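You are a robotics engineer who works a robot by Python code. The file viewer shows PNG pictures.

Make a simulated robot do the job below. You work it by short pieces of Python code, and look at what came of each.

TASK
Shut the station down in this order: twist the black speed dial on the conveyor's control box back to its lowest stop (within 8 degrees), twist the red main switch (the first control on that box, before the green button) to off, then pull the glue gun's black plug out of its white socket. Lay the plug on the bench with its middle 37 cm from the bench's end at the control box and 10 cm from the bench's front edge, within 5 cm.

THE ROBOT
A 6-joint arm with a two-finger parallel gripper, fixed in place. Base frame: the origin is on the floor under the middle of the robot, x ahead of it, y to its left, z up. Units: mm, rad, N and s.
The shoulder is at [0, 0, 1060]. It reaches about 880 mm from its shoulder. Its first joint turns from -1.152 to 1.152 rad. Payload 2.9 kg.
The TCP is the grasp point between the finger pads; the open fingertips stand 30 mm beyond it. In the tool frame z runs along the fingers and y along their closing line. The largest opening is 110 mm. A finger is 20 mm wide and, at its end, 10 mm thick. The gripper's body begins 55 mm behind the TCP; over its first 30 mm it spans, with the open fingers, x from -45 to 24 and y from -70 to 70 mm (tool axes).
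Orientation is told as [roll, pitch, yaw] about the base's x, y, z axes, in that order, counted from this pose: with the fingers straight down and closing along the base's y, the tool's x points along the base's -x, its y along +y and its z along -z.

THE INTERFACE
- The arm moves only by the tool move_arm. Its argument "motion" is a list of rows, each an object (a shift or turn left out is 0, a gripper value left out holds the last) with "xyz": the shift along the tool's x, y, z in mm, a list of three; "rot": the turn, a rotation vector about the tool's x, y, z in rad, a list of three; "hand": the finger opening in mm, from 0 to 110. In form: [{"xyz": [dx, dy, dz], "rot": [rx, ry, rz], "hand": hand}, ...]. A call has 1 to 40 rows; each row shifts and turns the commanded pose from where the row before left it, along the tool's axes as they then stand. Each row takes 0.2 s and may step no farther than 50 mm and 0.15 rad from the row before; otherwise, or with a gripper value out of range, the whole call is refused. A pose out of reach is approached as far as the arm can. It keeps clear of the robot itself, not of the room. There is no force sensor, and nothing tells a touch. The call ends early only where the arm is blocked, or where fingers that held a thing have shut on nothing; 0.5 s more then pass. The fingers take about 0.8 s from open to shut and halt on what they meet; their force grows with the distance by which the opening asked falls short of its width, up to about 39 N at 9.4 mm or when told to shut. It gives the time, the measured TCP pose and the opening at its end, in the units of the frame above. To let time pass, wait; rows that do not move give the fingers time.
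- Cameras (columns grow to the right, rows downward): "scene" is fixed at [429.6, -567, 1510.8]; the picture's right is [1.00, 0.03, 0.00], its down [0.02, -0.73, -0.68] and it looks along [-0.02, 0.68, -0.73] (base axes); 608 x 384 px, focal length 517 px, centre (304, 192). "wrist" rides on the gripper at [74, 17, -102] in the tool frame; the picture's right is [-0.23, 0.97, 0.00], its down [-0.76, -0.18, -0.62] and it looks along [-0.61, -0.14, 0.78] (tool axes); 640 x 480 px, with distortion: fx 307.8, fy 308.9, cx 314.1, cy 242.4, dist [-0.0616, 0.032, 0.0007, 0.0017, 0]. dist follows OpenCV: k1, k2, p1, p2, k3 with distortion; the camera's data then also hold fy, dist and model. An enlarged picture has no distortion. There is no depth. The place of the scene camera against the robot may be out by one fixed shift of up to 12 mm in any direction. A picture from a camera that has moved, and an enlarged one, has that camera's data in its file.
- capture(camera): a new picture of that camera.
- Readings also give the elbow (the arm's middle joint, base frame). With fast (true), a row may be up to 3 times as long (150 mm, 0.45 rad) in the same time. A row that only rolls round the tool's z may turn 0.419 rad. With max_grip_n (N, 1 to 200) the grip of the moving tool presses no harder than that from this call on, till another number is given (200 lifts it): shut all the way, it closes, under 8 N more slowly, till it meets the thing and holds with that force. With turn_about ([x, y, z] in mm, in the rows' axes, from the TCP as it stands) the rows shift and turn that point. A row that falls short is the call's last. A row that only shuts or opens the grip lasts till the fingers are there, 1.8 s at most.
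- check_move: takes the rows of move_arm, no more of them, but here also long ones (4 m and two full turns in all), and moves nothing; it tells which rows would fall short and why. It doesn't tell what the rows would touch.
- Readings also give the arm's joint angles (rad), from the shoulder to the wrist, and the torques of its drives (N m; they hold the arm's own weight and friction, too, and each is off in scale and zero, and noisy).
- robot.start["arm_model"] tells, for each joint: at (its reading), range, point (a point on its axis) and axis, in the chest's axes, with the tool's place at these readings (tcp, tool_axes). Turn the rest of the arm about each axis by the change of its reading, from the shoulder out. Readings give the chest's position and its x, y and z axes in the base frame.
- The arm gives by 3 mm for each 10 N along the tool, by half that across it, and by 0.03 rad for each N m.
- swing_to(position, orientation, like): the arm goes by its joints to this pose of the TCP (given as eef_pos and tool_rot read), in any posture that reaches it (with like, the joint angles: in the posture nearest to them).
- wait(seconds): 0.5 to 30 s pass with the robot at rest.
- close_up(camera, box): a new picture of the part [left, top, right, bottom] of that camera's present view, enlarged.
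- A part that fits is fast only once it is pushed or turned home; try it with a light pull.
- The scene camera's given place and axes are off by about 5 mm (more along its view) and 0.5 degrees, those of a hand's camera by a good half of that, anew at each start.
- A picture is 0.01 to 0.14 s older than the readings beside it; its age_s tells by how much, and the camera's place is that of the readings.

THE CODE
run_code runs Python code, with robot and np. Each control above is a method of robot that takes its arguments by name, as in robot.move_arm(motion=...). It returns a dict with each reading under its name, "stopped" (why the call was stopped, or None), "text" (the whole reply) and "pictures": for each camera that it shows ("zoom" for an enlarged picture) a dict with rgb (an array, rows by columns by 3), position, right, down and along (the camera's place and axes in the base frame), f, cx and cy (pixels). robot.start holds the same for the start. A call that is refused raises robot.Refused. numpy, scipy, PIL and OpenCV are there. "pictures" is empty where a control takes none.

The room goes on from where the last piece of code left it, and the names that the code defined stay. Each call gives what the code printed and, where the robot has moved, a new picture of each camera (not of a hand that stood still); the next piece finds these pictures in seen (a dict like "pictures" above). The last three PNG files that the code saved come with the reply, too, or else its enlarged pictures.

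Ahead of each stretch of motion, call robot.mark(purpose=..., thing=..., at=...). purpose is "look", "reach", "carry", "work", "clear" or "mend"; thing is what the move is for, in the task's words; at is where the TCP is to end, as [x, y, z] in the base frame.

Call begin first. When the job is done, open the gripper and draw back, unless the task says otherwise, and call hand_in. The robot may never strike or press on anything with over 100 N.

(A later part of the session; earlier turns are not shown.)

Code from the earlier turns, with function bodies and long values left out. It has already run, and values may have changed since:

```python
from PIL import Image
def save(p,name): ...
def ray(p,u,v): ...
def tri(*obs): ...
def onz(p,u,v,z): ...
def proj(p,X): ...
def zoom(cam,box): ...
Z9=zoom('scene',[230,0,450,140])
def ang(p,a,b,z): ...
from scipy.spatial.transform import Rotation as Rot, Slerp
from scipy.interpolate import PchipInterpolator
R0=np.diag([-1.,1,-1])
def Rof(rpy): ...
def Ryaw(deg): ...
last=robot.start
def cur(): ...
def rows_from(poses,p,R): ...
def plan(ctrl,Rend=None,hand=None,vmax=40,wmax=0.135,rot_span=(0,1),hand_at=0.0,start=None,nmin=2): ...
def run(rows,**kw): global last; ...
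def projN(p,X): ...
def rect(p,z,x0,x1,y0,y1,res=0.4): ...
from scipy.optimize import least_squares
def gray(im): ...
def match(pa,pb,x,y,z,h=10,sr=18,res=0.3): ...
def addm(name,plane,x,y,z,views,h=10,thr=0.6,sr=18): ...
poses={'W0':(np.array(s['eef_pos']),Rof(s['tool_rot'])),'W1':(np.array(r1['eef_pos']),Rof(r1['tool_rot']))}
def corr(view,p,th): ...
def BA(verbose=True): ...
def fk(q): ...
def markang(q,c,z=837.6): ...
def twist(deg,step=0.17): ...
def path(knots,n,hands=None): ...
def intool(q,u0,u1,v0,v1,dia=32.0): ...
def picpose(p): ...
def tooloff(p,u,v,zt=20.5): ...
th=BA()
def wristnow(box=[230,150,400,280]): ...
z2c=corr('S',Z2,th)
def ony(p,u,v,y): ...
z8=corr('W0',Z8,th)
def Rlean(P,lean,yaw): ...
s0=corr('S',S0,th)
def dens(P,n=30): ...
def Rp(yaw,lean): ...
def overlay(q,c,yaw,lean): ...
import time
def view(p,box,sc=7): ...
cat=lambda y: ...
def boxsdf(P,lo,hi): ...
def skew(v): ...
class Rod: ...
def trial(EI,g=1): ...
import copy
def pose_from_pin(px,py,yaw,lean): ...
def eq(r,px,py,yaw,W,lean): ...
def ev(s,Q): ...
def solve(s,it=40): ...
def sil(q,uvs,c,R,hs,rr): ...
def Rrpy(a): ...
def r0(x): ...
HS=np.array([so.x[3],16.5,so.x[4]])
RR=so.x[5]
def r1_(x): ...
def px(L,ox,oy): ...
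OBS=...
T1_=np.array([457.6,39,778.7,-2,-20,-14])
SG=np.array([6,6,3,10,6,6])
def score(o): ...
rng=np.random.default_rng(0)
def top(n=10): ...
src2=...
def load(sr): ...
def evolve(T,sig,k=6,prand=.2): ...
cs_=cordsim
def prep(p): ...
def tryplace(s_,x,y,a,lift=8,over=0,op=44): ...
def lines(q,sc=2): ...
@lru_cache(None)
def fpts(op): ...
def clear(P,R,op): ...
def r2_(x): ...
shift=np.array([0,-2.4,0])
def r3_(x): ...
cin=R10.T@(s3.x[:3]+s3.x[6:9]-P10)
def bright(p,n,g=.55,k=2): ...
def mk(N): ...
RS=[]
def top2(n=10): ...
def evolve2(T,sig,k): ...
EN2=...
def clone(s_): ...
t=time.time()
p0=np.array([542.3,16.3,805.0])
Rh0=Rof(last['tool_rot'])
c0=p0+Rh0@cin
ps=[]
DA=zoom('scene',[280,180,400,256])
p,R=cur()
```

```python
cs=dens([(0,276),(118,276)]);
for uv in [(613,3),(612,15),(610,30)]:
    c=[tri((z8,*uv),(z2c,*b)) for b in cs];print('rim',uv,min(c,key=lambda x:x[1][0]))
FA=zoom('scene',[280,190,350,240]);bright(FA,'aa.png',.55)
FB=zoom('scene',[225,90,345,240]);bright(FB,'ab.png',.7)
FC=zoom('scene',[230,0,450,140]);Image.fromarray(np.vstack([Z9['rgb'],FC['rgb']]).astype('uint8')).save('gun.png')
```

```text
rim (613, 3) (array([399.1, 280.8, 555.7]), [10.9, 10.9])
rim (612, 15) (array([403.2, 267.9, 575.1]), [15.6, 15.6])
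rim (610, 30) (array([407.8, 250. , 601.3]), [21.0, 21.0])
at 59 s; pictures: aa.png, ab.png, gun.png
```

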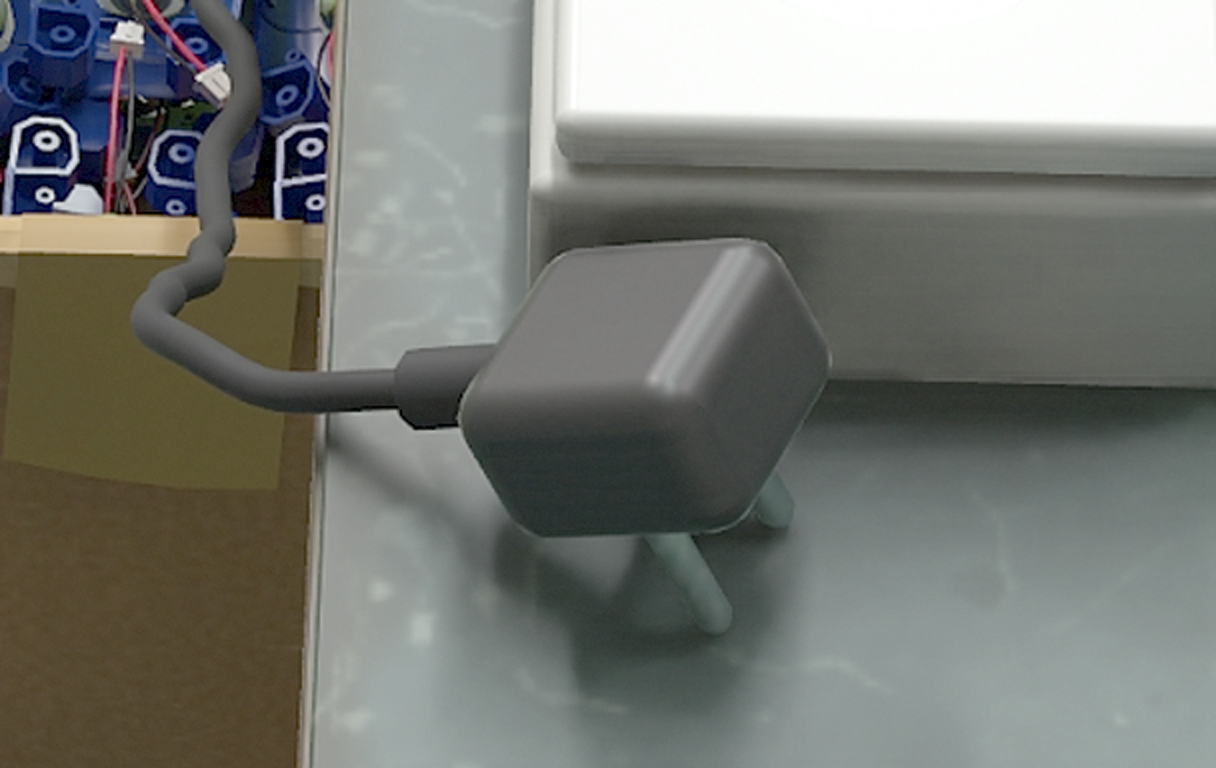

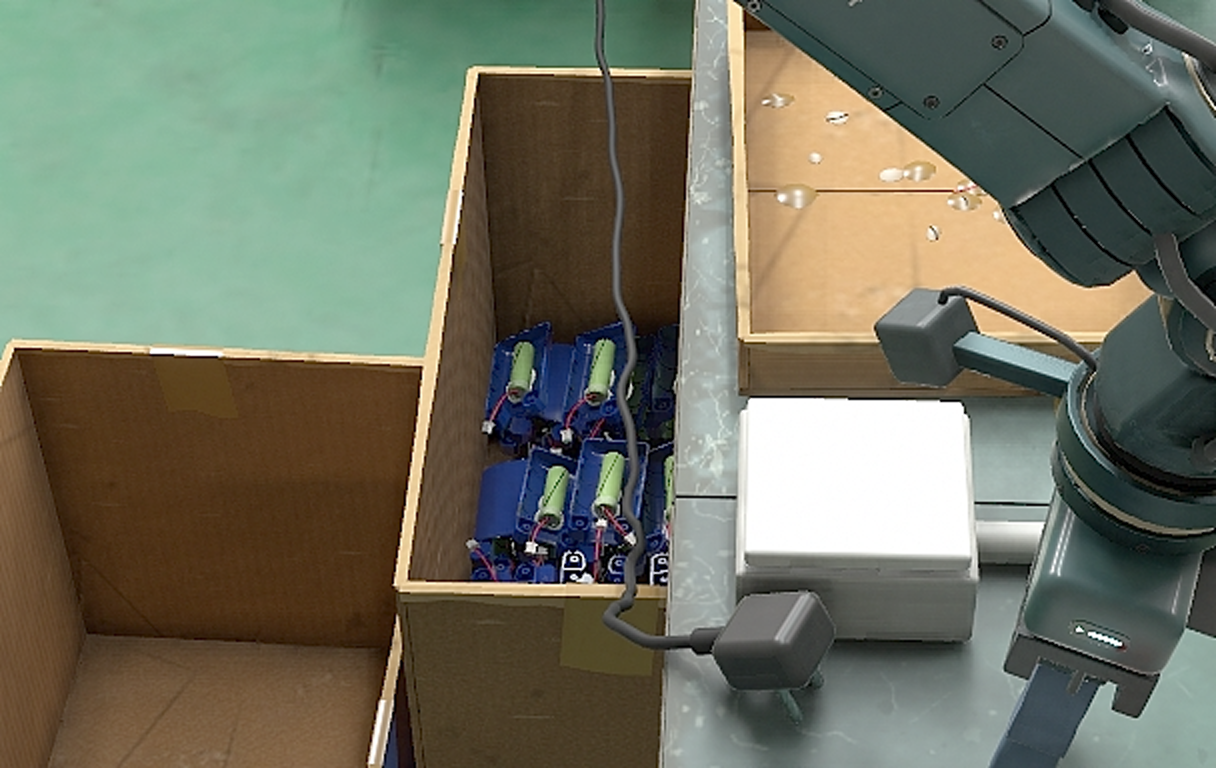

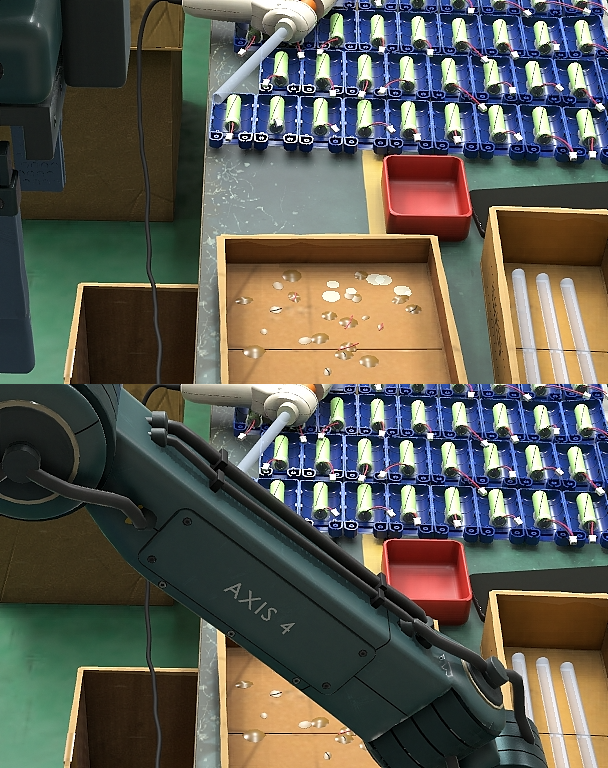

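```python
fa=corr('S',FA,th);fapts=np.array([(460,410),(475,375),(520,305),(560,255),(590,247),(680,241),(755,239),(780,260),(812,325),(831,360),(820,392),(780,460),(745,522),(715,532),(620,534),(540,536),(512,510),(475,450)])/2
def r4_(x):
    R=Rrpy(x[3:6]);c=x[:3];out=[sil(fa,fapts,c,R,HS,RR)/.3]
    out.append((projN(fa,c+R@[0,-9.5,-29.4])-np.array([714,617])/2)/1.5);out.append((projN(fa,c+R@[0,9.5,-29.4])-np.array([776,511])/2)/1.5)
    out.append((projN(fa,c+R@[-34,0,2])-np.array([410,390])/2)/2.5);out.append([((c+R@[0,9.5,-29.4])[2]-751.5)/.3])
    return np.concatenate(out)
s4=least_squares(r4_,[442,52,778,-15,-28,-22]);print(s4.x.round(1),s4.cost)
T3_=s4.x.copy();T2_=np.array([453.7,46.5,778.5,-13,-25.5,-13.4])
OBS['r3']=np.array([projN(s0,ony(fa,u/2,v/2,60)) for u,v in [(395,390),(330,391),(270,388),(210,360),(150,320),(205,270),(218,160),(243,70)]])
def mk2(sn_expr):
    sr=src2.replace("sn=np.r_[np.arange(0,144,12),np.linspace(144,Ls[-1],14)]","sn="+sn_expr).replace("ss=np.r_[np.arange(2,150,1.5),sn[13:16]]","ss=np.arange(1,190,2.)").replace("for it in range(10):","for it in range(6):")
    sr=sr[:sr.index('def history')]+'''
sv=np.arange(0,600,12.);XV=np.array([np.interp(sv,Ls,D[:,i]) for i in range(3)]).T;mid=np.r_[0,(sn[1:]+sn[:-1])/2];WV=np.array([np.interp(sv,mid,np.eye(NL+1)[i]) for i in range(NL+1)])
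def skin(s):
    A=np.vstack([X0[0],X0[:NL]]);B=np.vstack([s.X[0],s.X[:NL]])
    return sum(WV[i][:,None]*((XV-A[i])@s.Q[i].T+B[i]) for i in range(NL+1))
def free(s,op,T=.7):
    c,R=s.c.copy(),s.Q[0].copy();h=.014
    for i in range(int(T/h)):
        g=min(op/2,16.6+i*h*30);s.fing=[(np.array([-10,g,-7]),np.array([10,g+12,50]),c,R),(np.array([-10,-g-12,-7]),np.array([10,-g,50]),c,R)] if op and np.linalg.norm(s.c-c)<35 else [];s.step(h)
        if s.c[2]<740: return s.pose()
        if i>8 and np.abs(s.V).max()<4: break
    s.fing=[]
    for i in range(8): s.step(.06)
    return s.pose()
def start(p):
    s=Sim(*p);R=Rr([0,-20,-12]);s.move([458,105,835],Rr([0,-5,0]),.3,.1);s.move([455,42,825],R,.6,.1);s.move(touch(456,40,R),R,.6,.1);return s
def cl(s):
    import copy
    n=object.__new__(Sim);n.__dict__=copy.deepcopy(s.__dict__);return n
def history(p,early=True):
    s0=start(p);o={'s0':s0}
    s=cl(s0);s.move([488,30,789],Rr([1,-2,-12.5]),.8,.08);s.move([522.5,21,783],Rr([0,21,-12]),.8,.08);s.move([522.5,21,783],Rr([0,21,-12]),.3,.1);o['p3']=skin(s)
    R=Rr([0,17,-15]);c=touch(519,24,R);s.move(c,R,.3,.1);s.move(c,R,.3,.1);o['e3']=free(s,0);o['r3']=skin(s)
    if early and not(410<o['e3'][0]<480 and o['e3'][2]>760): return o
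    s=cl(s0);s.move([484,30,785],Rr([0,-26,-12]),.56,.07);R=Rr([0,-32,-13]);c=touch(502,25,R);s.move(c,R,.56,.07);s.move(c,R,.4,.1)
    o['p2']=skin(s);o['e2']=free(s,40);o['r2']=skin(s)
    s=Sim(*p);s.move([470,119,851],np.eye(3),.3,.1);s.move([488,35,842],Rr([0,-17,2]),.8,.1);R=Rr([0,-38,2.5]);c=touch(502,21,R);s.move(c,R,1.,.05);s.move(c,R,.4,.1)
    o['p1']=skin(s);o['e1']=free(s,54);o['r1']=skin(s)
    return o
'''
    return load(sr)
def snx(L):
    k=int(np.ceil(150/L));return "np.r_[np.arange(%d)*%f,np.linspace(%f,Ls[-1],%d)]"%(k,L,k*L,int((870-k*L)/max(L,70))+1)
LL=[18,25,32,40,48,56,65,75,88,105];M2={L:mk2(snx(L)) for L in LL}
def score2(o):
    sh=[]
    for k in ('p1','p2','p3','r1','r2','r3'):
        if k in o: uv=projN(s0,dens(o[k],8));sh.append(min(15,np.sqrt((np.linalg.norm(OBS[k][:,None]-uv[None],axis=2).min(1)**2).mean())))
        else: sh.append(8)
    e=[min(20,np.linalg.norm((o[k]-T)/SG)) if k in o else 15 for k,T in(('e1',T1_),('e2',T2_),('e3',T3_))]
    return sum(sh)/2+sum(e),np.round(sh,1)
lo=np.log([2e5,120,.03,.03,.002,.3,2.5,.3]);hi=np.log([6e7,8000,1.2,1.2,.15,1.2,5.5,1.6])
R3=[]
def one(L,p):
    try: o=M2[L].history(p)
    except Exception as ex: return
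    o['L']=L;R3.append((*score2(o),p,o))
def top3(n=10):
    R3.sort(key=lambda r:r[0]);print(len(R3),sum('e1' in r[3] for r in R3))
    for r in R3[:n]: print(round(r[0],1),r[3]['L'],r[1],' '.join('%.3g'%v for v in r[2]),*[r[3][k][[0,1,3,4,5]].round(0) for k in('e1','e2','e3') if k in r[3]])
def rand(T):
    t=time.time()
    while time.time()-t<T:
        x=rng.uniform(lo,hi)
        if not 600<np.exp(x[0]-x[1])<60000 or np.exp(x[2])+np.exp(x[3])<.25: continue
        one(int(rng.choice(LL)),np.exp(x))
rand(105);top3()
```

```text
[ 4.417e+02  4.790e+01  7.775e+02 -3.000e-01 -2.820e+01 -2.280e+01] 10.58932721861595
295 46
28.9 75 [2.2 7.8 4.9 5.7 5.5 4.6] 3.05e+07 550 0.613 0.984 0.00394 0.824 3.86 0.913 [450.  44.  15. -13. -12.] [460.  38.  13.  -6. -11.] [464.  47.  12.  -4. -10.]
33.0 65 [ 2.9  2.9  2.4 10.6  8.9  3.7] 2.48e+06 663 0.729 0.0826 0.00534 0.491 4.78 0.831 [446.  51.   0. -17. -41.] [454.  48.   0. -15. -38.] [415.  62.   1. -54. -28.]
34.2 88 [2.8 3.9 4.4 6.8 5.4 7.7] 4.44e+06 782 0.178 1.17 0.0169 1.17 2.62 1.32 [469.  25.   0.   0. -30.] [483.  27.   0.   2. -21.] [459.  39.   0.  -3. -32.]
36.6 40 [1.1 3.8 4.1 9.9 8.5 9.8] 5.92e+06 351 1.07 0.786 0.0699 0.393 2.75 0.852 [424.  37.  33. -42. -28.] [450.  34.  24. -24. -21.] [425.  37.  33. -42. -28.]
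39.0 88 [5.5 3.8 2.7 7.5 7.1 8.2] 1.44e+06 1.74e+03 0.208 0.327 0.111 1.16 4.8 0.988 [491.  28.  -1. -30. -36.] [491.  30.  -1. -29. -36.] [478.  35.  -0. -24. -33.]
40.5 32 [ 1.8  2.7  2.1 13.2  8.6  7. ] 4.05e+06 421 0.872 0.218 0.00696 0.697 2.73 0.572 [488.  15. 102. -18. -33.] [436.  51.   6. -28. -45.] [438.  51.   6. -26. -43.]
40.6 18 [ 3.4  6.8  4.1 11.3 15.   8.1] 3.53e+07 690 0.684 0.393 0.00314 0.531 4.7 1.48 [427.  56.  21. -40. -15.] [433.  55.  19. -36. -15.] [454.  55.  13. -21. -10.]
41.7 105 [ 1.4  3.1  2.6 11.3 10.2 10.8] 1.11e+07 1.61e+03 0.405 0.0715 0.00321 0.813 3.08 1.5 [486.  27.  -1.  14. -24.] [478.  36.  -0.  11. -24.] [418.  60.  23. -48. -24.]
42.1 32 [ 5.1  6.5  3.  11.3 15.   9. ] 1.73e+07 621 0.917 0.0359 0.0841 0.501 2.54 1.44 [427.  56.  21. -43. -21.] [426.  56.  23. -43. -24.] [449.  55.  13. -25. -17.]
42.3 56 [ 1.9  4.1  3.   9.8 13.5  8.1] 7.6e+06 137 1.2 0.287 0.0514 0.367 2.96 1.36 [416.  61.  24. -49. -30.] [421.  57.  28. -43. -38.] [447.  53.  10. -17. -31.]
at 59 s; pictures: none, as the robot has not moved
```

```python
rand(110);top3(14)
```

```text
636 85
28.9 75 [2.2 7.8 4.9 5.7 5.5 4.6] 3.05e+07 550 0.613 0.984 0.00394 0.824 3.86 0.913 [450.  44.  15. -13. -12.] [460.  38.  13.  -6. -11.] [464.  47.  12.  -4. -10.]
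31.9 18 [ 7.1  7.5  3.6  8.   5.1 11.3] 3.56e+07 1.17e+03 0.728 0.0691 0.0145 1.14 3.29 1.24 [461.  43.  13. -17.  -9.] [474.  42.   9.  -4.  -8.] [439.  55.  19. -33. -13.]
32.0 65 [1.3 5.6 4.2 6.4 7.1 6.3] 1.33e+07 689 0.473 0.741 0.00238 0.646 2.59 0.522 [456.  19.  26. -16. -13.] [464.  28.  24. -12. -10.] [458.  23.  25. -15. -12.]
33.0 65 [ 2.9  2.9  2.4 10.6  8.9  3.7] 2.48e+06 663 0.729 0.0826 0.00534 0.491 4.78 0.831 [446.  51.   0. -17. -41.] [454.  48.   0. -15. -38.] [415.  62.   1. -54. -28.]
33.9 65 [ 7.3  7.4  3.5  8.9 10.6  6.1] 4.48e+07 758 0.961 0.0301 0.0806 0.796 3.28 1.1 [461.  53.  10.  -8. -13.] [460.  54.  10.  -8. -13.] [454.  55.  12. -14. -11.]
34.2 88 [2.8 3.9 4.4 6.8 5.4 7.7] 4.44e+06 782 0.178 1.17 0.0169 1.17 2.62 1.32 [469.  25.   0.   0. -30.] [483.  27.   0.   2. -21.] [459.  39.   0.  -3. -32.]
36.6 40 [1.1 3.8 4.1 9.9 8.5 9.8] 5.92e+06 351 1.07 0.786 0.0699 0.393 2.75 0.852 [424.  37.  33. -42. -28.] [450.  34.  24. -24. -21.] [425.  37.  33. -42. -28.]
37.0 105 [ 2.3  3.6  3.2  6.7  8.4 13. ] 3.77e+07 1.14e+03 0.369 0.112 0.129 0.328 2.6 0.726 [458.  49.  10.  -2. -10.] [478.  42.   5.  13. -13.] [418.  57.  19. -49.  -7.]
38.8 40 [5.2 3.1 3.  9.8 8.1 7.3] 2.31e+06 560 0.95 0.094 0.0687 1.19 2.54 1.44 [449.  51.   3. -23. -41.] [440.  51.   4. -26. -45.] [414.  55.  38. -41. -63.]
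39.0 88 [5.5 3.8 2.7 7.5 7.1 8.2] 1.44e+06 1.74e+03 0.208 0.327 0.111 1.16 4.8 0.988 [491.  28.  -1. -30. -36.] [491.  30.  -1. -29. -36.] [478.  35.  -0. -24. -33.]
40.5 32 [ 1.8  2.7  2.1 13.2  8.6  7. ] 4.05e+06 421 0.872 0.218 0.00696 0.697 2.73 0.572 [488.  15. 102. -18. -33.] [436.  51.   6. -28. -45.] [438.  51.   6. -26. -43.]
40.6 18 [ 3.4  6.8  4.1 11.3 15.   8.1] 3.53e+07 690 0.684 0.393 0.00314 0.531 4.7 1.48 [427.  56.  21. -40. -15.] [433.  55.  19. -36. -15.] [454.  55.  13. -21. -10.]
41.7 105 [ 1.4  3.1  2.6 11.3 10.2 10.8] 1.11e+07 1.61e+03 0.405 0.0715 0.00321 0.813 3.08 1.5 [486.  27.  -1.  14. -24.] [478.  36.  -0.  11. -24.] [418.  60.  23. -48. -24.]
42.1 32 [ 5.1  6.5  3.  11.3 15.   9. ] 1.73e+07 621 0.917 0.0359 0.0841 0.501 2.54 1.44 [427.  56.  21. -43. -21.] [426.  56.  23. -43. -24.] [449.  55.  13. -25. -17.]
at 59 s; pictures: none, as the robot has not moved
```

```python
def ev3(T,sig,k):
    t=time.time()
    while time.time()-t<T:
        R3.sort(key=lambda r:r[0]);pool=[];cnt={}
        for r in R3:
            key=(r[3]['L'],int(np.log(r[2][0])/1.0))
            if cnt.get(key,0)<2: pool.append(r);cnt[key]=cnt.get(key,0)+1
            if len(pool)>=k: break
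        r=pool[int(rng.random()**1.5*len(pool))]
        x=np.log(r[2])+rng.normal(size=8)*sig*np.array([1,1,1,1.3,2,.7,.6,.6]);x[:2]+=rng.normal()*sig
        L=LL[int(np.clip(LL.index(r[3]['L'])+rng.choice([-1,0,0,1]),0,len(LL)-1))]
        one(L,np.exp(np.clip(x,lo,hi)))
ev3(112,.3,16);top3(6)
```

```text
835 180
27.8 75 [2.  7.7 4.9 4.4 6.2 4.3] 2.53e+07 327 0.944 1.12 0.0034 1.02 3.32 0.858 [464.  34.  14.  -5. -11.] [455.  38.  15. -10. -12.] [459.  44.  14.  -8. -12.]
28.9 75 [2.2 7.8 4.9 5.7 5.5 4.6] 3.05e+07 550 0.613 0.984 0.00394 0.824 3.86 0.913 [450.  44.  15. -13. -12.] [460.  38.  13.  -6. -11.] [464.  47.  12.  -4. -10.]
29.2 32 [5.8 6.6 3.2 8.8 6.3 8.7] 2.08e+07 1.65e+03 0.509 0.0373 0.117 1 4.44 1.6 [455.  47.   7. -19. -16.] [473.  44.   1.  -1. -15.] [446.  55.  13. -26. -17.]
29.9 65 [2.1 6.3 5.1 4.8 7.3 5.2] 8.07e+06 321 0.792 1.2 0.002 0.974 3.9 0.921 [457.  26.  17. -11. -21.] [462.  29.  18.  -9. -18.] [456.  28.  18. -12. -20.]
30.7 32 [6.7 7.5 3.5 8.3 6.8 8.9] 3e+07 1.71e+03 0.493 0.0391 0.111 1.01 5.21 1.6 [458.  47.   7. -14. -14.] [471.  46.   3.  -1. -13.] [446.  55.  14. -25. -14.]
30.9 65 [2.1 6.5 5.2 4.8 6.1 5.9] 9e+06 311 0.906 1.2 0.002 1.2 3.89 0.793 [460.  23.  20. -11. -17.] [468.  29.  20.  -8. -13.] [456.  26.  21. -13. -18.]
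at 59 s; pictures: none, as the robot has not moved
```

```python
ev3(112,.25,14);top3(6)
```

```text
1020 288
27.4 56 [1.5 6.5 5.1 6.1 8.3 6.5] 1.33e+07 371 1.17 0.8 0.002 1.06 4 0.848 [452.  31.  18. -17. -16.] [455.  36.  17. -15. -15.] [451.  40.  18. -18. -16.]
27.8 75 [2.  7.7 4.9 4.4 6.2 4.3] 2.53e+07 327 0.944 1.12 0.0034 1.02 3.32 0.858 [464.  34.  14.  -5. -11.] [455.  38.  15. -10. -12.] [459.  44.  14.  -8. -12.]
28.8 88 [2.3 5.9 5.6 4.5 4.4 5.3] 2.76e+07 269 1.02 1.17 0.002 1.2 4.16 0.915 [467.  37.  13.   1. -10.] [476.  31.  12.   5. -10.] [440.  54.  16. -18. -14.]
28.9 75 [2.2 7.8 4.9 5.7 5.5 4.6] 3.05e+07 550 0.613 0.984 0.00394 0.824 3.86 0.913 [450.  44.  15. -13. -12.] [460.  38.  13.  -6. -11.] [464.  47.  12.  -4. -10.]
29.2 32 [5.8 6.6 3.2 8.8 6.3 8.7] 2.08e+07 1.65e+03 0.509 0.0373 0.117 1 4.44 1.6 [455.  47.   7. -19. -16.] [473.  44.   1.  -1. -15.] [446.  55.  13. -26. -17.]
29.3 56 [ 1.6  7.3  5.1  6.8 10.2  6.8] 2.09e+07 379 1.15 0.913 0.00226 1.2 3.06 0.985 [460.  35.  15. -13. -13.] [450.  41.  16. -19. -15.] [459.  45.  14. -14. -13.]
at 59 s; pictures: none, as the robot has not moved
```

```python
ev3(112,.2,10);top3(6)
```

```text
1240 450
26.6 75 [2.2 7.7 4.7 6.2 7.4 5.5] 2.87e+07 426 0.592 1.18 0.00278 0.869 3.2 0.922 [449.  46.  15. -15. -11.] [448.  48.  15. -16. -11.] [446.  55.  15. -17. -13.]
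27.0 56 [1.6 6.4 4.6 6.3 8.5 6.7] 1.48e+07 424 1.2 0.636 0.002 1.07 3.62 0.841 [454.  32.  18. -17. -15.] [453.  36.  17. -17. -15.] [450.  42.  17. -18. -15.]
27.3 105 [2.3 4.1 4.6 7.3 7.6 4.4] 4.56e+07 167 0.903 1.2 0.00254 1.2 3.5 0.792 [444.  55.  14. -13. -10.] [443.  55.  14. -15.  -9.] [441.  55.  15. -16. -10.]
27.3 105 [2.2 4.1 4.5 7.2 7.2 5.4] 4.45e+07 148 0.943 1.2 0.00252 1.05 2.7 0.77 [444.  55.  14. -14.  -9.] [450.  55.  13.  -8. -10.] [438.  55.  16. -21.  -9.]
27.3 75 [2.1 8.  5.3 4.6 5.2 3.9] 2.38e+07 368 0.669 1.2 0.00405 0.962 3.84 0.832 [455.  38.  15. -10. -12.] [461.  36.  14.  -6. -12.] [457.  43.  14.  -8. -12.]
27.4 75 [1.9 7.4 4.7 4.3 7.1 4. ] 2.22e+07 416 0.925 0.869 0.00349 0.991 3.72 0.832 [456.  35.  15.  -9. -13.] [449.  39.  16. -14. -14.] [463.  41.  14.  -6. -11.]
at 59 s; pictures: none, as the robot has not moved
```

```python
ev3(112,.15,8);top3(16)
```

```text
1431 613
26.6 75 [2.2 7.7 4.7 6.2 7.4 5.5] 2.87e+07 426 0.592 1.18 0.00278 0.869 3.2 0.922 [449.  46.  15. -15. -11.] [448.  48.  15. -16. -11.] [446.  55.  15. -17. -13.]
27.0 56 [1.6 6.4 4.6 6.3 8.5 6.7] 1.48e+07 424 1.2 0.636 0.002 1.07 3.62 0.841 [454.  32.  18. -17. -15.] [453.  36.  17. -17. -15.] [450.  42.  17. -18. -15.]
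27.3 105 [2.3 4.1 4.6 7.3 7.6 4.4] 4.56e+07 167 0.903 1.2 0.00254 1.2 3.5 0.792 [444.  55.  14. -13. -10.] [443.  55.  14. -15.  -9.] [441.  55.  15. -16. -10.]
27.3 105 [2.2 4.1 4.5 7.2 7.2 5.4] 4.45e+07 148 0.943 1.2 0.00252 1.05 2.7 0.77 [444.  55.  14. -14.  -9.] [450.  55.  13.  -8. -10.] [438.  55.  16. -21.  -9.]
27.3 75 [2.1 8.  5.3 4.6 5.2 3.9] 2.38e+07 368 0.669 1.2 0.00405 0.962 3.84 0.832 [455.  38.  15. -10. -12.] [461.  36.  14.  -6. -12.] [457.  43.  14.  -8. -12.]
27.4 75 [1.9 7.4 4.7 4.3 7.1 4. ] 2.22e+07 416 0.925 0.869 0.00349 0.991 3.72 0.832 [456.  35.  15.  -9. -13.] [449.  39.  16. -14. -14.] [463.  41.  14.  -6. -11.]
27.4 56 [1.5 6.5 5.1 6.1 8.3 6.5] 1.33e+07 371 1.17 0.8 0.002 1.06 4 0.848 [452.  31.  18. -17. -16.] [455.  36.  17. -15. -15.] [451.  40.  18. -18. -16.]
27.6 88 [2.2 5.7 5.2 3.1 4.2 3.9] 2.42e+07 436 0.668 0.949 0.00204 1.03 4.06 0.745 [464.  29.  15.  -1. -12.] [479.  29.  14.   5.  -8.] [442.  49.  16. -18. -11.]
27.7 56 [1.5 6.4 5.4 6.2 9.1 6.8] 1.34e+07 326 1.2 0.921 0.002 1.07 3.65 0.874 [453.  32.  18. -17. -16.] [451.  38.  18. -18. -16.] [451.  41.  17. -18. -16.]
27.7 56 [2.  6.5 4.2 6.6 7.6 6.4] 1.71e+07 533 1.2 0.454 0.002 1.03 3.65 0.911 [456.  32.  17. -15. -14.] [462.  35.  15. -12. -12.] [456.  42.  15. -15. -14.]
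27.8 75 [2.1 7.8 4.9 5.3 5.4 4.7] 2.63e+07 474 0.539 1.2 0.00272 0.828 3.38 0.994 [457.  41.  13.  -9. -12.] [462.  40.  12.  -6. -11.] [459.  50.  12.  -8. -11.]
27.8 105 [2.1 4.  4.4 7.4 7.  4.6] 4.28e+07 177 0.849 1.2 0.00269 1.08 2.5 0.925 [452.  55.  12.  -7.  -9.] [457.  55.  11.  -3.  -9.] [443.  55.  14. -15. -11.]
27.8 75 [2.  7.7 4.9 4.4 6.2 4.3] 2.53e+07 327 0.944 1.12 0.0034 1.02 3.32 0.858 [464.  34.  14.  -5. -11.] [455.  38.  15. -10. -12.] [459.  44.  14.  -8. -12.]
27.8 105 [2.2 3.9 4.6 7.5 9.1 4.4] 4.1e+07 196 0.814 1.2 0.00209 1.17 3.45 0.836 [448.  55.  13.  -9. -10.] [440.  55.  15. -18. -11.] [441.  55.  15. -16. -10.]
27.9 105 [2.3 4.  4.6 7.7 8.7 5. ] 4.59e+07 120 0.793 1.2 0.00207 1.19 3.17 0.857 [448.  55.  13. -10. -10.] [441.  55.  15. -17. -11.] [439.  55.  15. -19. -10.]
27.9 105 [2.6 4.4 4.6 7.3 6.5 4.2] 6e+07 181 0.893 1.14 0.00277 0.991 3.23 0.648 [449.  55.  13.  -8.  -8.] [455.  55.  12.  -5.  -8.] [443.  55.  14. -15.  -9.]
at 59 s; pictures: none, as the robot has not moved
```

```python
R3.sort(key=lambda r:r[0]);pool=[];cnt={}
for r in R3:
    key=(r[3]['L']//30,int(np.log(r[2][0])/.8),r[2][3]>.35)
    if key not in cnt and 'e1' in r[3]: pool.append(r);cnt[key]=1
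    if len(pool)>=14: break
for r in pool: print(round(r[0],1),r[3]['L'],' '.join('%.3g'%v for v in r[2]))
def tp3(r,x,y,a,op=42):
    m=M2[r[3]['L']];s_=m.cl(r[3]['s0']);R=m.Rr(a);c=m.touch(x,y,R);s_.move(c+[2,-2,8],R,.8,.08);s_.move(c,R,.4,.08);s_.move(c,R,.3,.1);return m.free(s_,op)
np.set_printoptions(linewidth=200,suppress=True)
for x,y,a in [(464,20,[0,-16,-15]),(470,20,[0,-13,-15]),(470,20,[0,-4,-15]),(476,20,[0,-8,-15]),(476,20,[0,2,-15]),(484,20,[0,0,-15]),(480,40,[0,-2,-12]),(490,52,[0,5,-8]),(505,54,[0,15,-5])]:
    out=np.array([tp3(r,x,y,a) for r in pool]);print((x,y,a),'\n  err',np.hypot(out[:,0]-502,out[:,1]-21).round(0),'\n  x',out[:,0].round(0),'\n  pitch',out[:,4].round(0))
```

```text
26.6 75 2.87e+07 426 0.592 1.18 0.00278 0.869 3.2 0.922
27.0 56 1.48e+07 424 1.2 0.636 0.002 1.07 3.62 0.841
27.3 105 4.56e+07 167 0.903 1.2 0.00254 1.2 3.5 0.792
27.8 105 4.28e+07 177 0.849 1.2 0.00269 1.08 2.5 0.925
29.2 32 2.08e+07 1.65e+03 0.509 0.0373 0.117 1 4.44 1.6
29.3 56 2.09e+07 379 1.15 0.913 0.00226 1.2 3.06 0.985
29.7 65 1.94e+07 402 0.873 0.946 0.00264 0.757 2.5 0.759
29.9 88 4.96e+07 274 0.864 1.2 0.00296 1.2 2.89 0.72
29.9 65 8.07e+06 321 0.792 1.2 0.002 0.974 3.9 0.921
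30.6 32 1.2e+07 255 1.06 0.0617 0.114 0.515 2.99 1.6
31.4 75 6e+07 789 1.09 0.031 0.064 0.814 4 0.871
31.9 32 8.78e+06 220 1.07 0.0751 0.0717 0.648 2.98 1.6
31.9 18 3.56e+07 1.17e+03 0.728 0.0691 0.0145 1.14 3.29 1.24
33.0 65 2.48e+06 663 0.729 0.0826 0.00534 0.491 4.78 0.831
(464, 20, [0, -16, -15]) 
  err [46. 43. 75. 71. 87. 43. 45. 52. 45. 87. 68. 92. 48. 53.] 
  x [456. 459. 435. 439. 418. 459. 457. 453. 457. 423. 435. 419. 454. 449.] 
  pitch [-10. -13. -24. -20. -48. -13. -13. -10. -12. -43. -28. -44. -23. -16.]
(470, 20, [0, -13, -15]) 
  err [38. 38. 75. 49. 89. 37. 38. 34. 39. 87. 60. 89. 48. 45.] 
  x [464. 464. 436. 456. 417. 465. 465. 469. 463. 423. 443. 421. 454. 457.] 
  pitch [ -5. -11. -23.  -4. -48. -11.  -9.  -0. -10. -43. -19. -43. -23. -13.]
(470, 20, [0, -4, -15]) 
  err [37. 38. 78. 72. 88. 39. 37. 56. 37. 87. 64. 88. 46. 60.] 
  x [465. 464. 432. 439. 418. 463. 465. 450. 465. 423. 439. 422. 456. 444.] 
  pitch [ -5. -11. -28. -21. -48. -11.  -9. -12.  -8. -43. -24. -43. -22. -18.]
(476, 20, [0, -8, -15]) 
  err [ 32.  37.  71.  32.  89.  37.  33.  27.  34.  87.  44.  99.  64. 116.] 
  x [470. 465. 440. 471. 417. 465. 469. 476. 468. 423. 459. 412. 439. 394.] 
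  pitch [ -2. -11. -19.   0. -48. -11.  -7.   3.  -8. -43.  -7. -50. -33. -60.]
(476, 20, [0, 2, -15]) 
  err [ 31.  37.  81.  70.  90.  39.  35.  33.  36.  87.  52.  88.  59. 118.] 
  x [471. 465. 429. 440. 417. 463. 467. 471. 466. 423. 451. 422. 443. 394.] 
  pitch [ -1. -11. -33. -18. -48. -12.  -8.   1.  -8. -43. -13. -43. -31. -60.]
(484, 20, [0, 0, -15]) 
  err [ 32.  37.  62.  56.  90.  40.  34.  24.  37.  81.  45.  88.  79. 120.] 
  x [470. 465. 450. 456. 417. 462. 468. 480. 465. 428. 459. 422. 426. 394.] 
  pitch [ -2. -11.  -9.  -4. -48. -12.  -8.   5.  -9. -38.  -7. -43. -42. -60.]
(480, 40, [0, -2, -12]) 
  err [32. 40. 80. 70. 87. 41. 35. 34. 35. 64. 35. 64. 74. 63.] 
  x [476. 467. 430. 441. 423. 466. 472. 475. 470. 447. 474. 446. 436. 447.] 
  pitch [  0. -10. -30. -17. -43. -10.  -6.   3.  -7. -25.   1. -25. -36. -17.]
(490, 52, [0, 5, -8]) 
  err [ 40.  48.  60.  58.  61.  48.  42.  33.  42.  51.  45.  49.  58. 102.] 
  x [476. 465. 453. 456. 452. 467. 472. 485. 471. 463. 473. 466. 455. 409.] 
  pitch [  1. -11.  -8.  -7. -23. -10.  -6.   7.  -7.  -8.   1.  -6. -22. -66.]
(505, 54, [0, 15, -5]) 
  err [ 46.  48.  57.  27.  39.  48.  46.  42.  43.  60.  43.  54.  55. 109.] 
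  x [471. 469. 456. 489. 485. 469. 471. 478. 467. 452. 476. 459. 459. 400.] 
  pitch [ -1. -10.  -6.  10.   9.  -9.  -6.   5.  -7. -23.   2. -12. -20. -71.]
at 59 s; pictures: none, as the robot has not moved
```

```python
Rn=Rrpy(s4.x[3:6]);cn=s4.x[:3]+[0,1.2,1]+shift   # in the frame of clear()
Rg3=Rrpy([1,-30,-21])@R0
for dy in np.arange(1,-6,-.25):
    Pg3=cn+Rn@[12,0,0]-Rg3@[0,-dy,22.5]
    if clear(Pg3,Rg3,39)[1]>=1.0: break
print(dy,Pg3-shift,clear(Pg3,Rg3,39))
for d in (4,8,12,16,20,24): print(d,np.round(clear(Pg3+[d,-1.5*d/22,0],Rg3,39),1))
Ppre=Pg3-shift+[23,-2,0]
p0=np.array([538.3,18.6,799.8]);e0=np.degrees(last['tool_rot'])
kn=np.array([(0,*p0,*e0),(1,533,19.5,801,0.3,7,-15.5),(4,496,29,805,.6,-12,-18),(7,*(Ppre+[3,-2,0]),1,-28.5,-20.8),(8,*Ppre,1,-30,-21)])
f=PchipInterpolator(kn[:,0],kn[:,1:]);ps=[(f(i)[:3],Rrpy(f(i)[3:])@R0,39 if i==2 else None) for i in range(1,9)]
print([np.round(clear(P+shift,R,39),1).tolist() for P,R,_ in ps])
rows=rows_from(ps,p0,Rof(last['tool_rot']));print(max(np.linalg.norm(r['rot']) for r in rows))
assert min(clear(Ppre+shift,Rg3,39))>2
robot.mark(purpose='mend',thing="glue gun's black plug",at=(Pg3-shift).round(1).tolist())
r27=run(rows)
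GA=zoom('wrist',[220,70,460,250]);poses['W12']=picpose(GA);ga=corr('W12',GA,th);print(poses['W12'][0],ga['position'])
Image.fromarray(lines(ga)).save('aa.png');GB=zoom('scene',[285,185,355,240]);bright(GB,'ab.png',.6,1)
```

```text
-3.0 [439.73474851  45.82400444 803.5878612 ] (np.float64(-0.5537267610556729), np.float64(1.0976071332882995))
4 [0.7 1.4]
8 [1.9 1.6]
12 [2.3 1.8]
16 [1.2 2.1]
20 [2.2 2.3]
24 [4.5 2.6]
[[61.0, 26.4], [53.5, 22.4], [42.5, 18.9], [31.8, 15.5], [22.2, 11.3], [13.6, 6.7], [7.2, 3.8], [4.1, 2.9]]
0.12038374130115566
8 rows {'time_s': 60.8, 'eef_pos': [462.0, 44.0, 805.5], 'tool_rot': [0.022, -0.527, -0.364], 'grip_width': 39.2, 'joint torques': [0.52, -12.37, 0.58, -1.71, 0.51, -0.43, 0.02], 'stopped': None}
[464.6384661   42.36486794 805.19093261] [365.04146906  97.57926508 857.8323121 ]
at 61 s; pictures: scene, wrist, aa.png, ab.png
```

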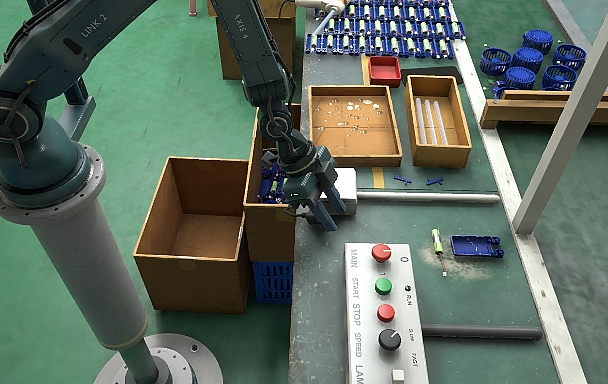

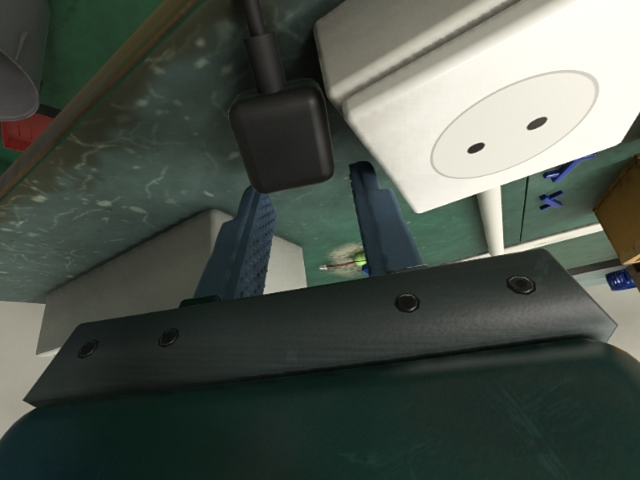

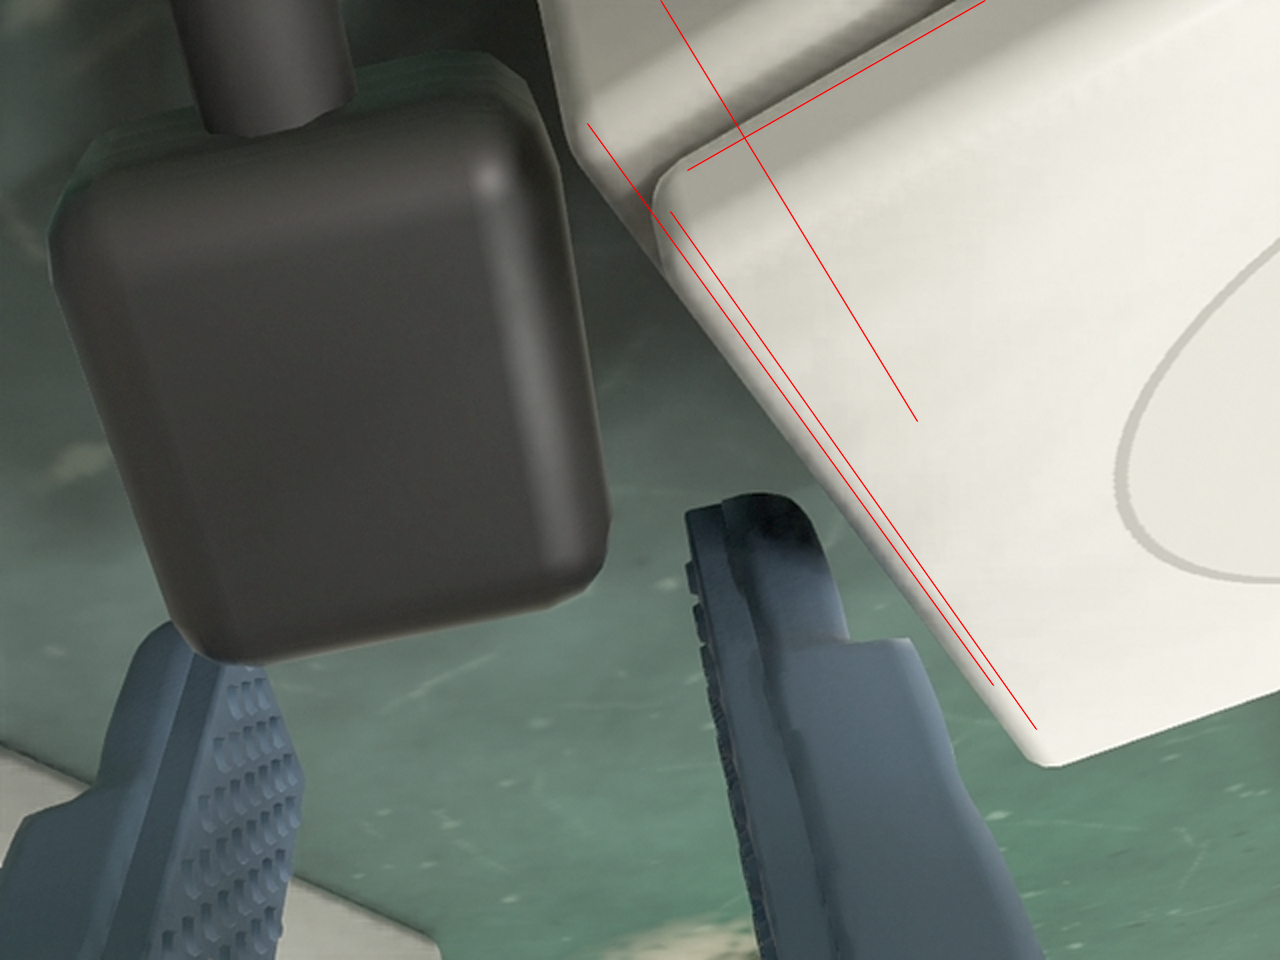

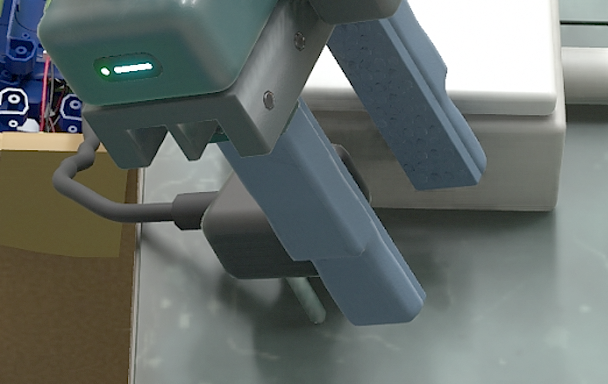

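```python
gapts=np.array([(48,240),(65,185),(95,140),(170,108),(400,60),(480,52),(522,78),(555,160),(575,290),(595,420),(610,520),(600,575),(540,610),(400,638),(250,666),(190,645),(140,520),(90,380)])/2
def r5_(x):
    R=Rrpy(x[3:6]);c=x[:3];out=[sil(ga,gapts,c+x[6:9],R,HS,RR)/.2,r4_(x[:6]),x[6:9]/1.5]
    for u,v in np.array([(172,5),(198,110),(340,5),(355,85)])/2:
        o,d=ray(ga,u,v);n=np.cross(d,R[:,0]);n/=np.linalg.norm(n);out.append([(abs((c+x[6:9]+R@[0,0,2]-o)@n)-5)/.3])
    return np.concatenate(out)
s5=least_squares(r5_,np.r_[s4.x,0,0,0]);print(s5.x.round(1),s5.cost)
print('wall',onz(ga,630/2,232/2,783),'plate',onz(ga,850/2,520/2,790))
P12,R12=poses['W12'];sh2=np.array([0,-1.1,0]);Rn=Rrpy(s5.x[3:6]);cn=s5.x[:3]+s5.x[6:9]+sh2
for dx in (0,5,8,12,16,20,23,25):
    print(dx,[(dy,np.round(clear(P12+sh2+[-dx,dy,-2*dx/23],R12,39.2),1).tolist()) for dy in (0,1,2)],(R12.T@(cn+Rn@[12,0,0]-(P12+sh2+[-dx,1,-2*dx/23]))).round(1))
```

```text
[441.7  48.1 777.3   0.  -28.7 -23.9   1.3   1.2  -0. ] 14.972830419367847
wall [438.7  73.2 783. ] plate [467.   75.7 790. ]
0 [(0, [7.2, 3.2]), (1, [6.5, 2.3]), (2, [5.9, 1.4])] [21.4 -3.1 13.1]
5 [(0, [4.3, 3.1]), (1, [3.7, 2.1]), (2, [2.8, 1.2])] [17.1 -1.3 15.1]
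8 [(0, [2.4, 3.1]), (1, [2.9, 2.1]), (2, [1.9, 1.1])] [14.6 -0.3 16.3]
12 [(0, [0.8, 3.1]), (1, [1.7, 2.1]), (2, [2.6, 1.1])] [11.2  1.1 18. ]
16 [(0, [-0.8, 3.0]), (1, [0.1, 2.1]), (2, [1.0, 1.1])] [ 7.8  2.5 19.6]
20 [(0, [-2.4, 2.9]), (1, [-1.4, 2.0]), (2, [-0.5, 1.1])] [ 4.4  3.9 21.2]
23 [(0, [-3.5, 2.8]), (1, [-2.6, 1.9]), (2, [-1.6, 1.0])] [ 1.8  4.9 22.4]
25 [(0, [-4.2, 2.6]), (1, [-3.4, 1.8]), (2, [-2.5, 0.9])] [ 0.1  5.6 23.2]
at 61 s; pictures: none, as the robot has not moved
```

```python
rows=[{'xyz':(R12.T@np.array(v)).tolist()} for v in ([-9,1.2,-1.2],[-7.5,0.5,-1.1],[-4.5,0,-0.7])]+[{'hand':0}]
r28=run(rows,max_grip_n=30)
HA=zoom('wrist',[220,90,440,255]);poses['W13']=picpose(HA);ha=corr('W13',HA,th);print(poses['W13'][0],fk(last['joint angles']))
bright(HA,'aa.png');HB=zoom('scene',[285,185,355,240]);bright(HB,'ab.png',.6,1)
```

```text
4 rows {'time_s': 62.6, 'eef_pos': [440.2, 44.7, 804.0], 'tool_rot': [0.019, -0.524, -0.372], 'grip_width': 33.2, 'joint torques': [0.35, -12.36, 0.6, -1.0, 0.57, -0.54, 0.05], 'stopped': None}
[442.71020786  44.54473976 803.2285001 ] [441.1  44.7 803.5]
at 63 s; pictures: scene, wrist, aa.png, ab.png
```

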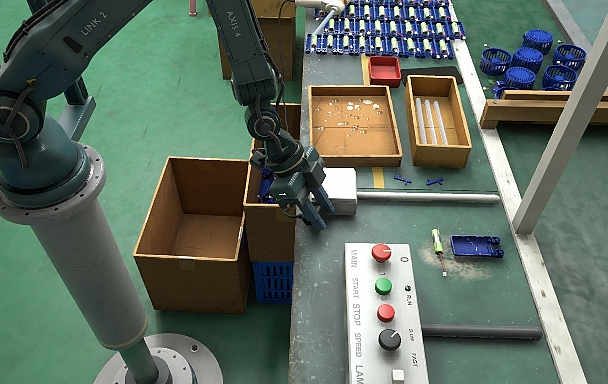

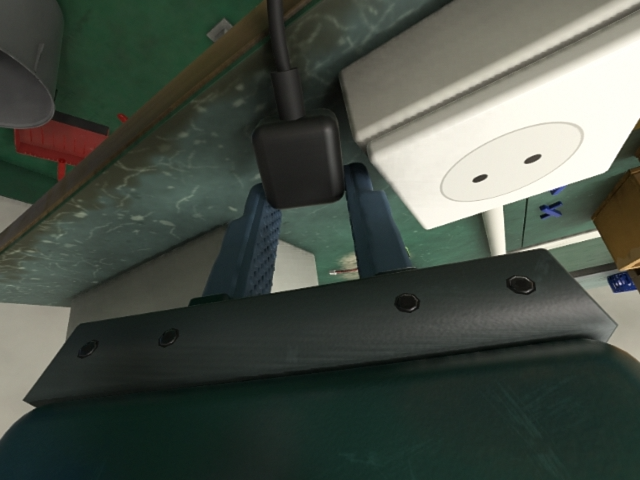

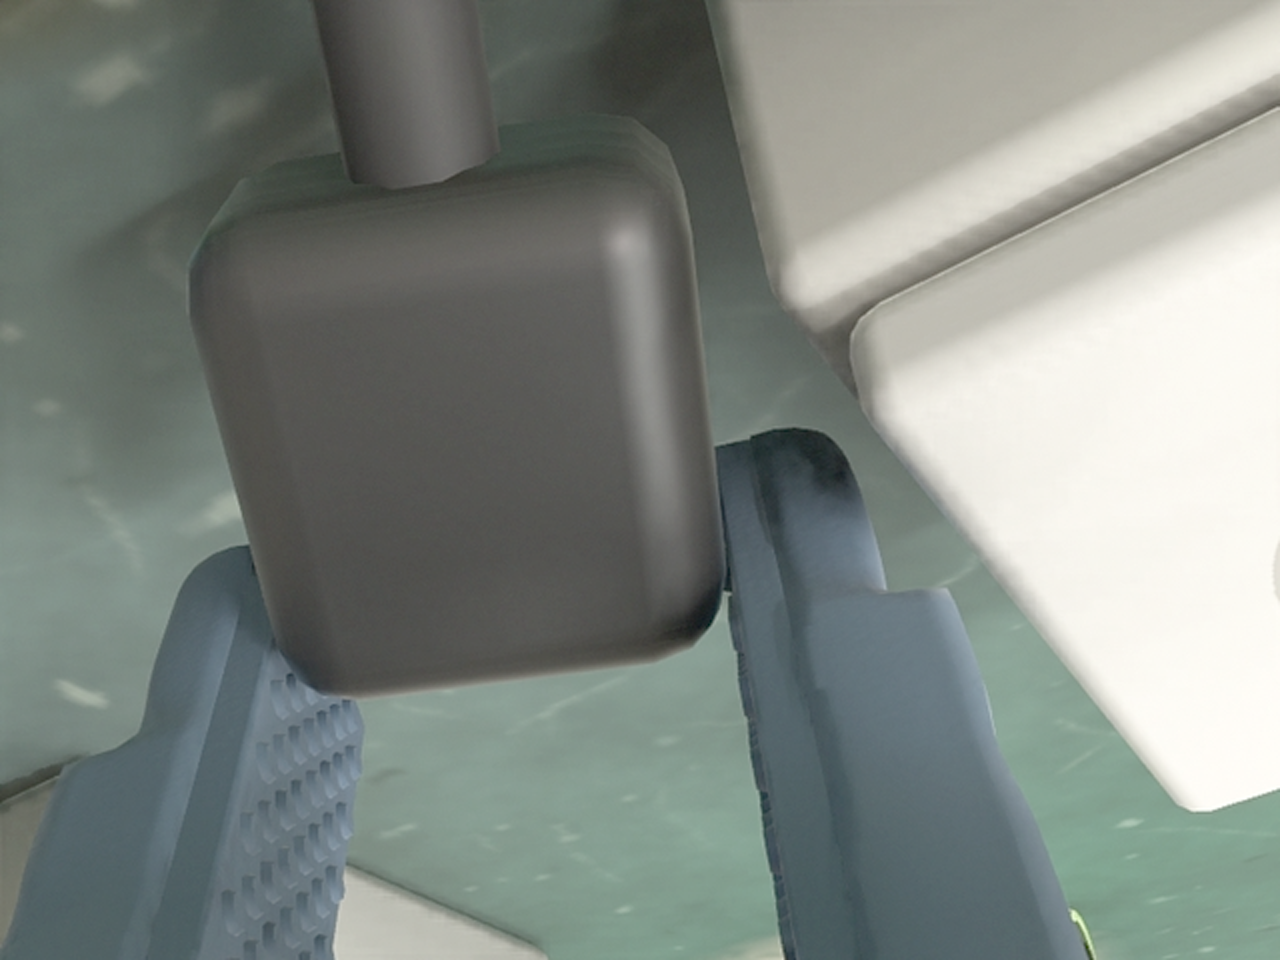

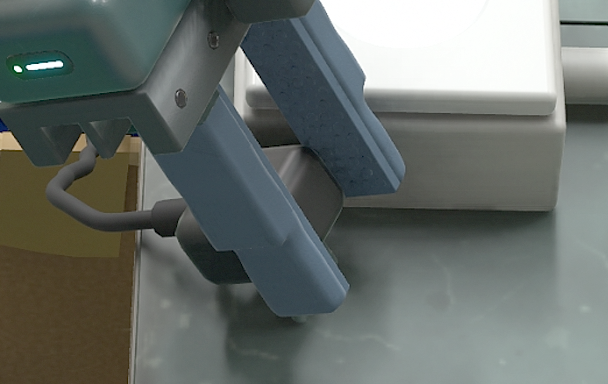

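```python
hapts=np.array([(189,275),(205,235),(245,178),(310,158),(540,118),(625,116),(668,150),(688,215),(700,330),(714,450),(723,570),(712,625),(650,661),(500,681),(350,697),(280,655),(245,535),(212,400)])/2
hb=corr('S',HB,th);hbpts=np.array([(176,230),(195,268),(218,283),(245,283),(275,146),(305,146),(342,200),(330,228)])
def r6_(x):
    R=Rrpy(x[3:6]);c=x[:3];out=[sil(ha,hapts,c+x[6:9],R,HS,RR)/.2,sil(hb,hbpts,c,R,HS,RR)/.4,x[6:9]/1.5]
    for u,v in np.array([(314,5),(341,150),(478,5),(498,140)])/2:
        o,d=ray(ha,u,v);n=np.cross(d,R[:,0]);n/=np.linalg.norm(n);out.append([(abs((c+x[6:9]+R@[0,0,2]-o)@n)-5)/.3])
    return np.concatenate(out)
s6=least_squares(r6_,s5.x);print(s6.x.round(1),s6.cost)
P13,R13=poses['W13'];cin=R13.T@(s6.x[:3]+s6.x[6:9]-P13);Rin=R13.T@Rrpy(s6.x[3:6]);rel=Rot.from_matrix(R0@Rin).as_euler('xyz',degrees=True);print('centre in tool',cin.round(1),'rel',rel.round(1))
print('pins',[(s6.x[:3]+Rrpy(s6.x[3:6])@[0,y,-29.4]).round(1) for y in(-9.5,9.5)])
print('pad corners in plug frame',[(Rin.T@(np.array(v)-cin)).round(1) for v in [(10,17,30),(10,17,12),(10,-17,30),(10,-17,12)]])
assert cin[0]<21 and s6.cost<30
c0=s6.x[:3];e0=s6.x[3:6];Rh0=Rrpy(e0)@Rin.T;p0=c0-Rh0@cin
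kn=np.array([(0,*c0,*e0),(1,c0[0]+2,c0[1]-3,c0[2]+3.5,*e0),(3,459,28,784,0,-20,-20),(5,473,18.5,783.5,0,-13,-17),(6,471,20,780.8,0,-14,-17)])
f=PchipInterpolator(kn[:,0],kn[:,1:]);ps=[]
for i in range(1,7):
    v=f(i);Rh=Rrpy(v[3:])@Rin.T;ps.append((v[:3]-Rh@cin,Rh,None))
robot.mark(purpose='mend',thing="glue gun's black plug",at=ps[-1][0].round(1).tolist())
r29=run(rows_from(ps,p0,Rh0));print(p0,ps[-1][0])
IA=zoom('wrist',[220,90,440,255]);bright(IA,'aa.png');IB=zoom('scene',[280,185,370,250]);bright(IB,'ab.png',.6,2)
```

```text
[434.4  47.9 775.8   3.9 -35.1 -27.    0.1   1.5   0.8] 9.265867117129805
centre in tool [21.5  1.2 18.3] rel [-0.1 -5.1 -4.5]
pins [array([446.4,  33.4, 751.3]), array([454.3,  50.6, 752.3])]
pad corners in plug frame [array([  9.1,  16.7, -12.5]), array([10.7, 16.6,  5.4]), array([ 11.8, -17.2, -12.8]), array([ 13.4, -17.3,   5.1])]
Traceback (most recent call last):
  File "code83", line 13, in <module>
    assert cin[0]<21 and s6.cost<30
           ^^^^^^^^^^^^^^^^^^^^^^^^
AssertionError
at 63 s; pictures: none, as the robot has not moved
```

```python
c0=s6.x[:3];e0=s6.x[3:6];Rh0=Rrpy(e0)@Rin.T;p0=c0-Rh0@cin
kn=np.array([(0,*c0,*e0),(1,c0[0]+3,c0[1]-3,c0[2]+3.5,e0[0],e0[1]+2,e0[2]),(3,454,31,783.5,2,-24,-22),(5,471,19.5,784,0,-14,-18),(6,473,19,782.5,0,-13.5,-17.5),(7,471,20,780.8,0,-14,-17.5)])
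f=PchipInterpolator(kn[:,0],kn[:,1:]);ps=[]
for i in range(1,8):
    v=f(i);Rh=Rrpy(v[3:])@Rin.T;ps.append((v[:3]-Rh@cin,Rh,None))
robot.mark(purpose='mend',thing="glue gun's black plug",at=ps[-1][0].round(1).tolist())
r29=run(rows_from(ps,p0,Rh0));print(p0,ps[-1][0])
IA=zoom('wrist',[220,90,440,255]);bright(IA,'aa.png');IB=zoom('scene',[280,185,370,250]);bright(IB,'ab.png',.6,2)
```

```text
7 rows {'time_s': 64.5, 'eef_pos': [487.6, 17.7, 802.7], 'tool_rot': [-0.011, -0.158, -0.221], 'grip_width': 33.2, 'joint torques': [1.05, -14.66, 0.43, -2.36, 0.03, -0.25, 0.04], 'stopped': None}
[442.59106151  43.02591018 802.42418231] [488.70498406  14.89399283 802.21726526]
at 65 s; pictures: scene, wrist, aa.png, ab.png
```

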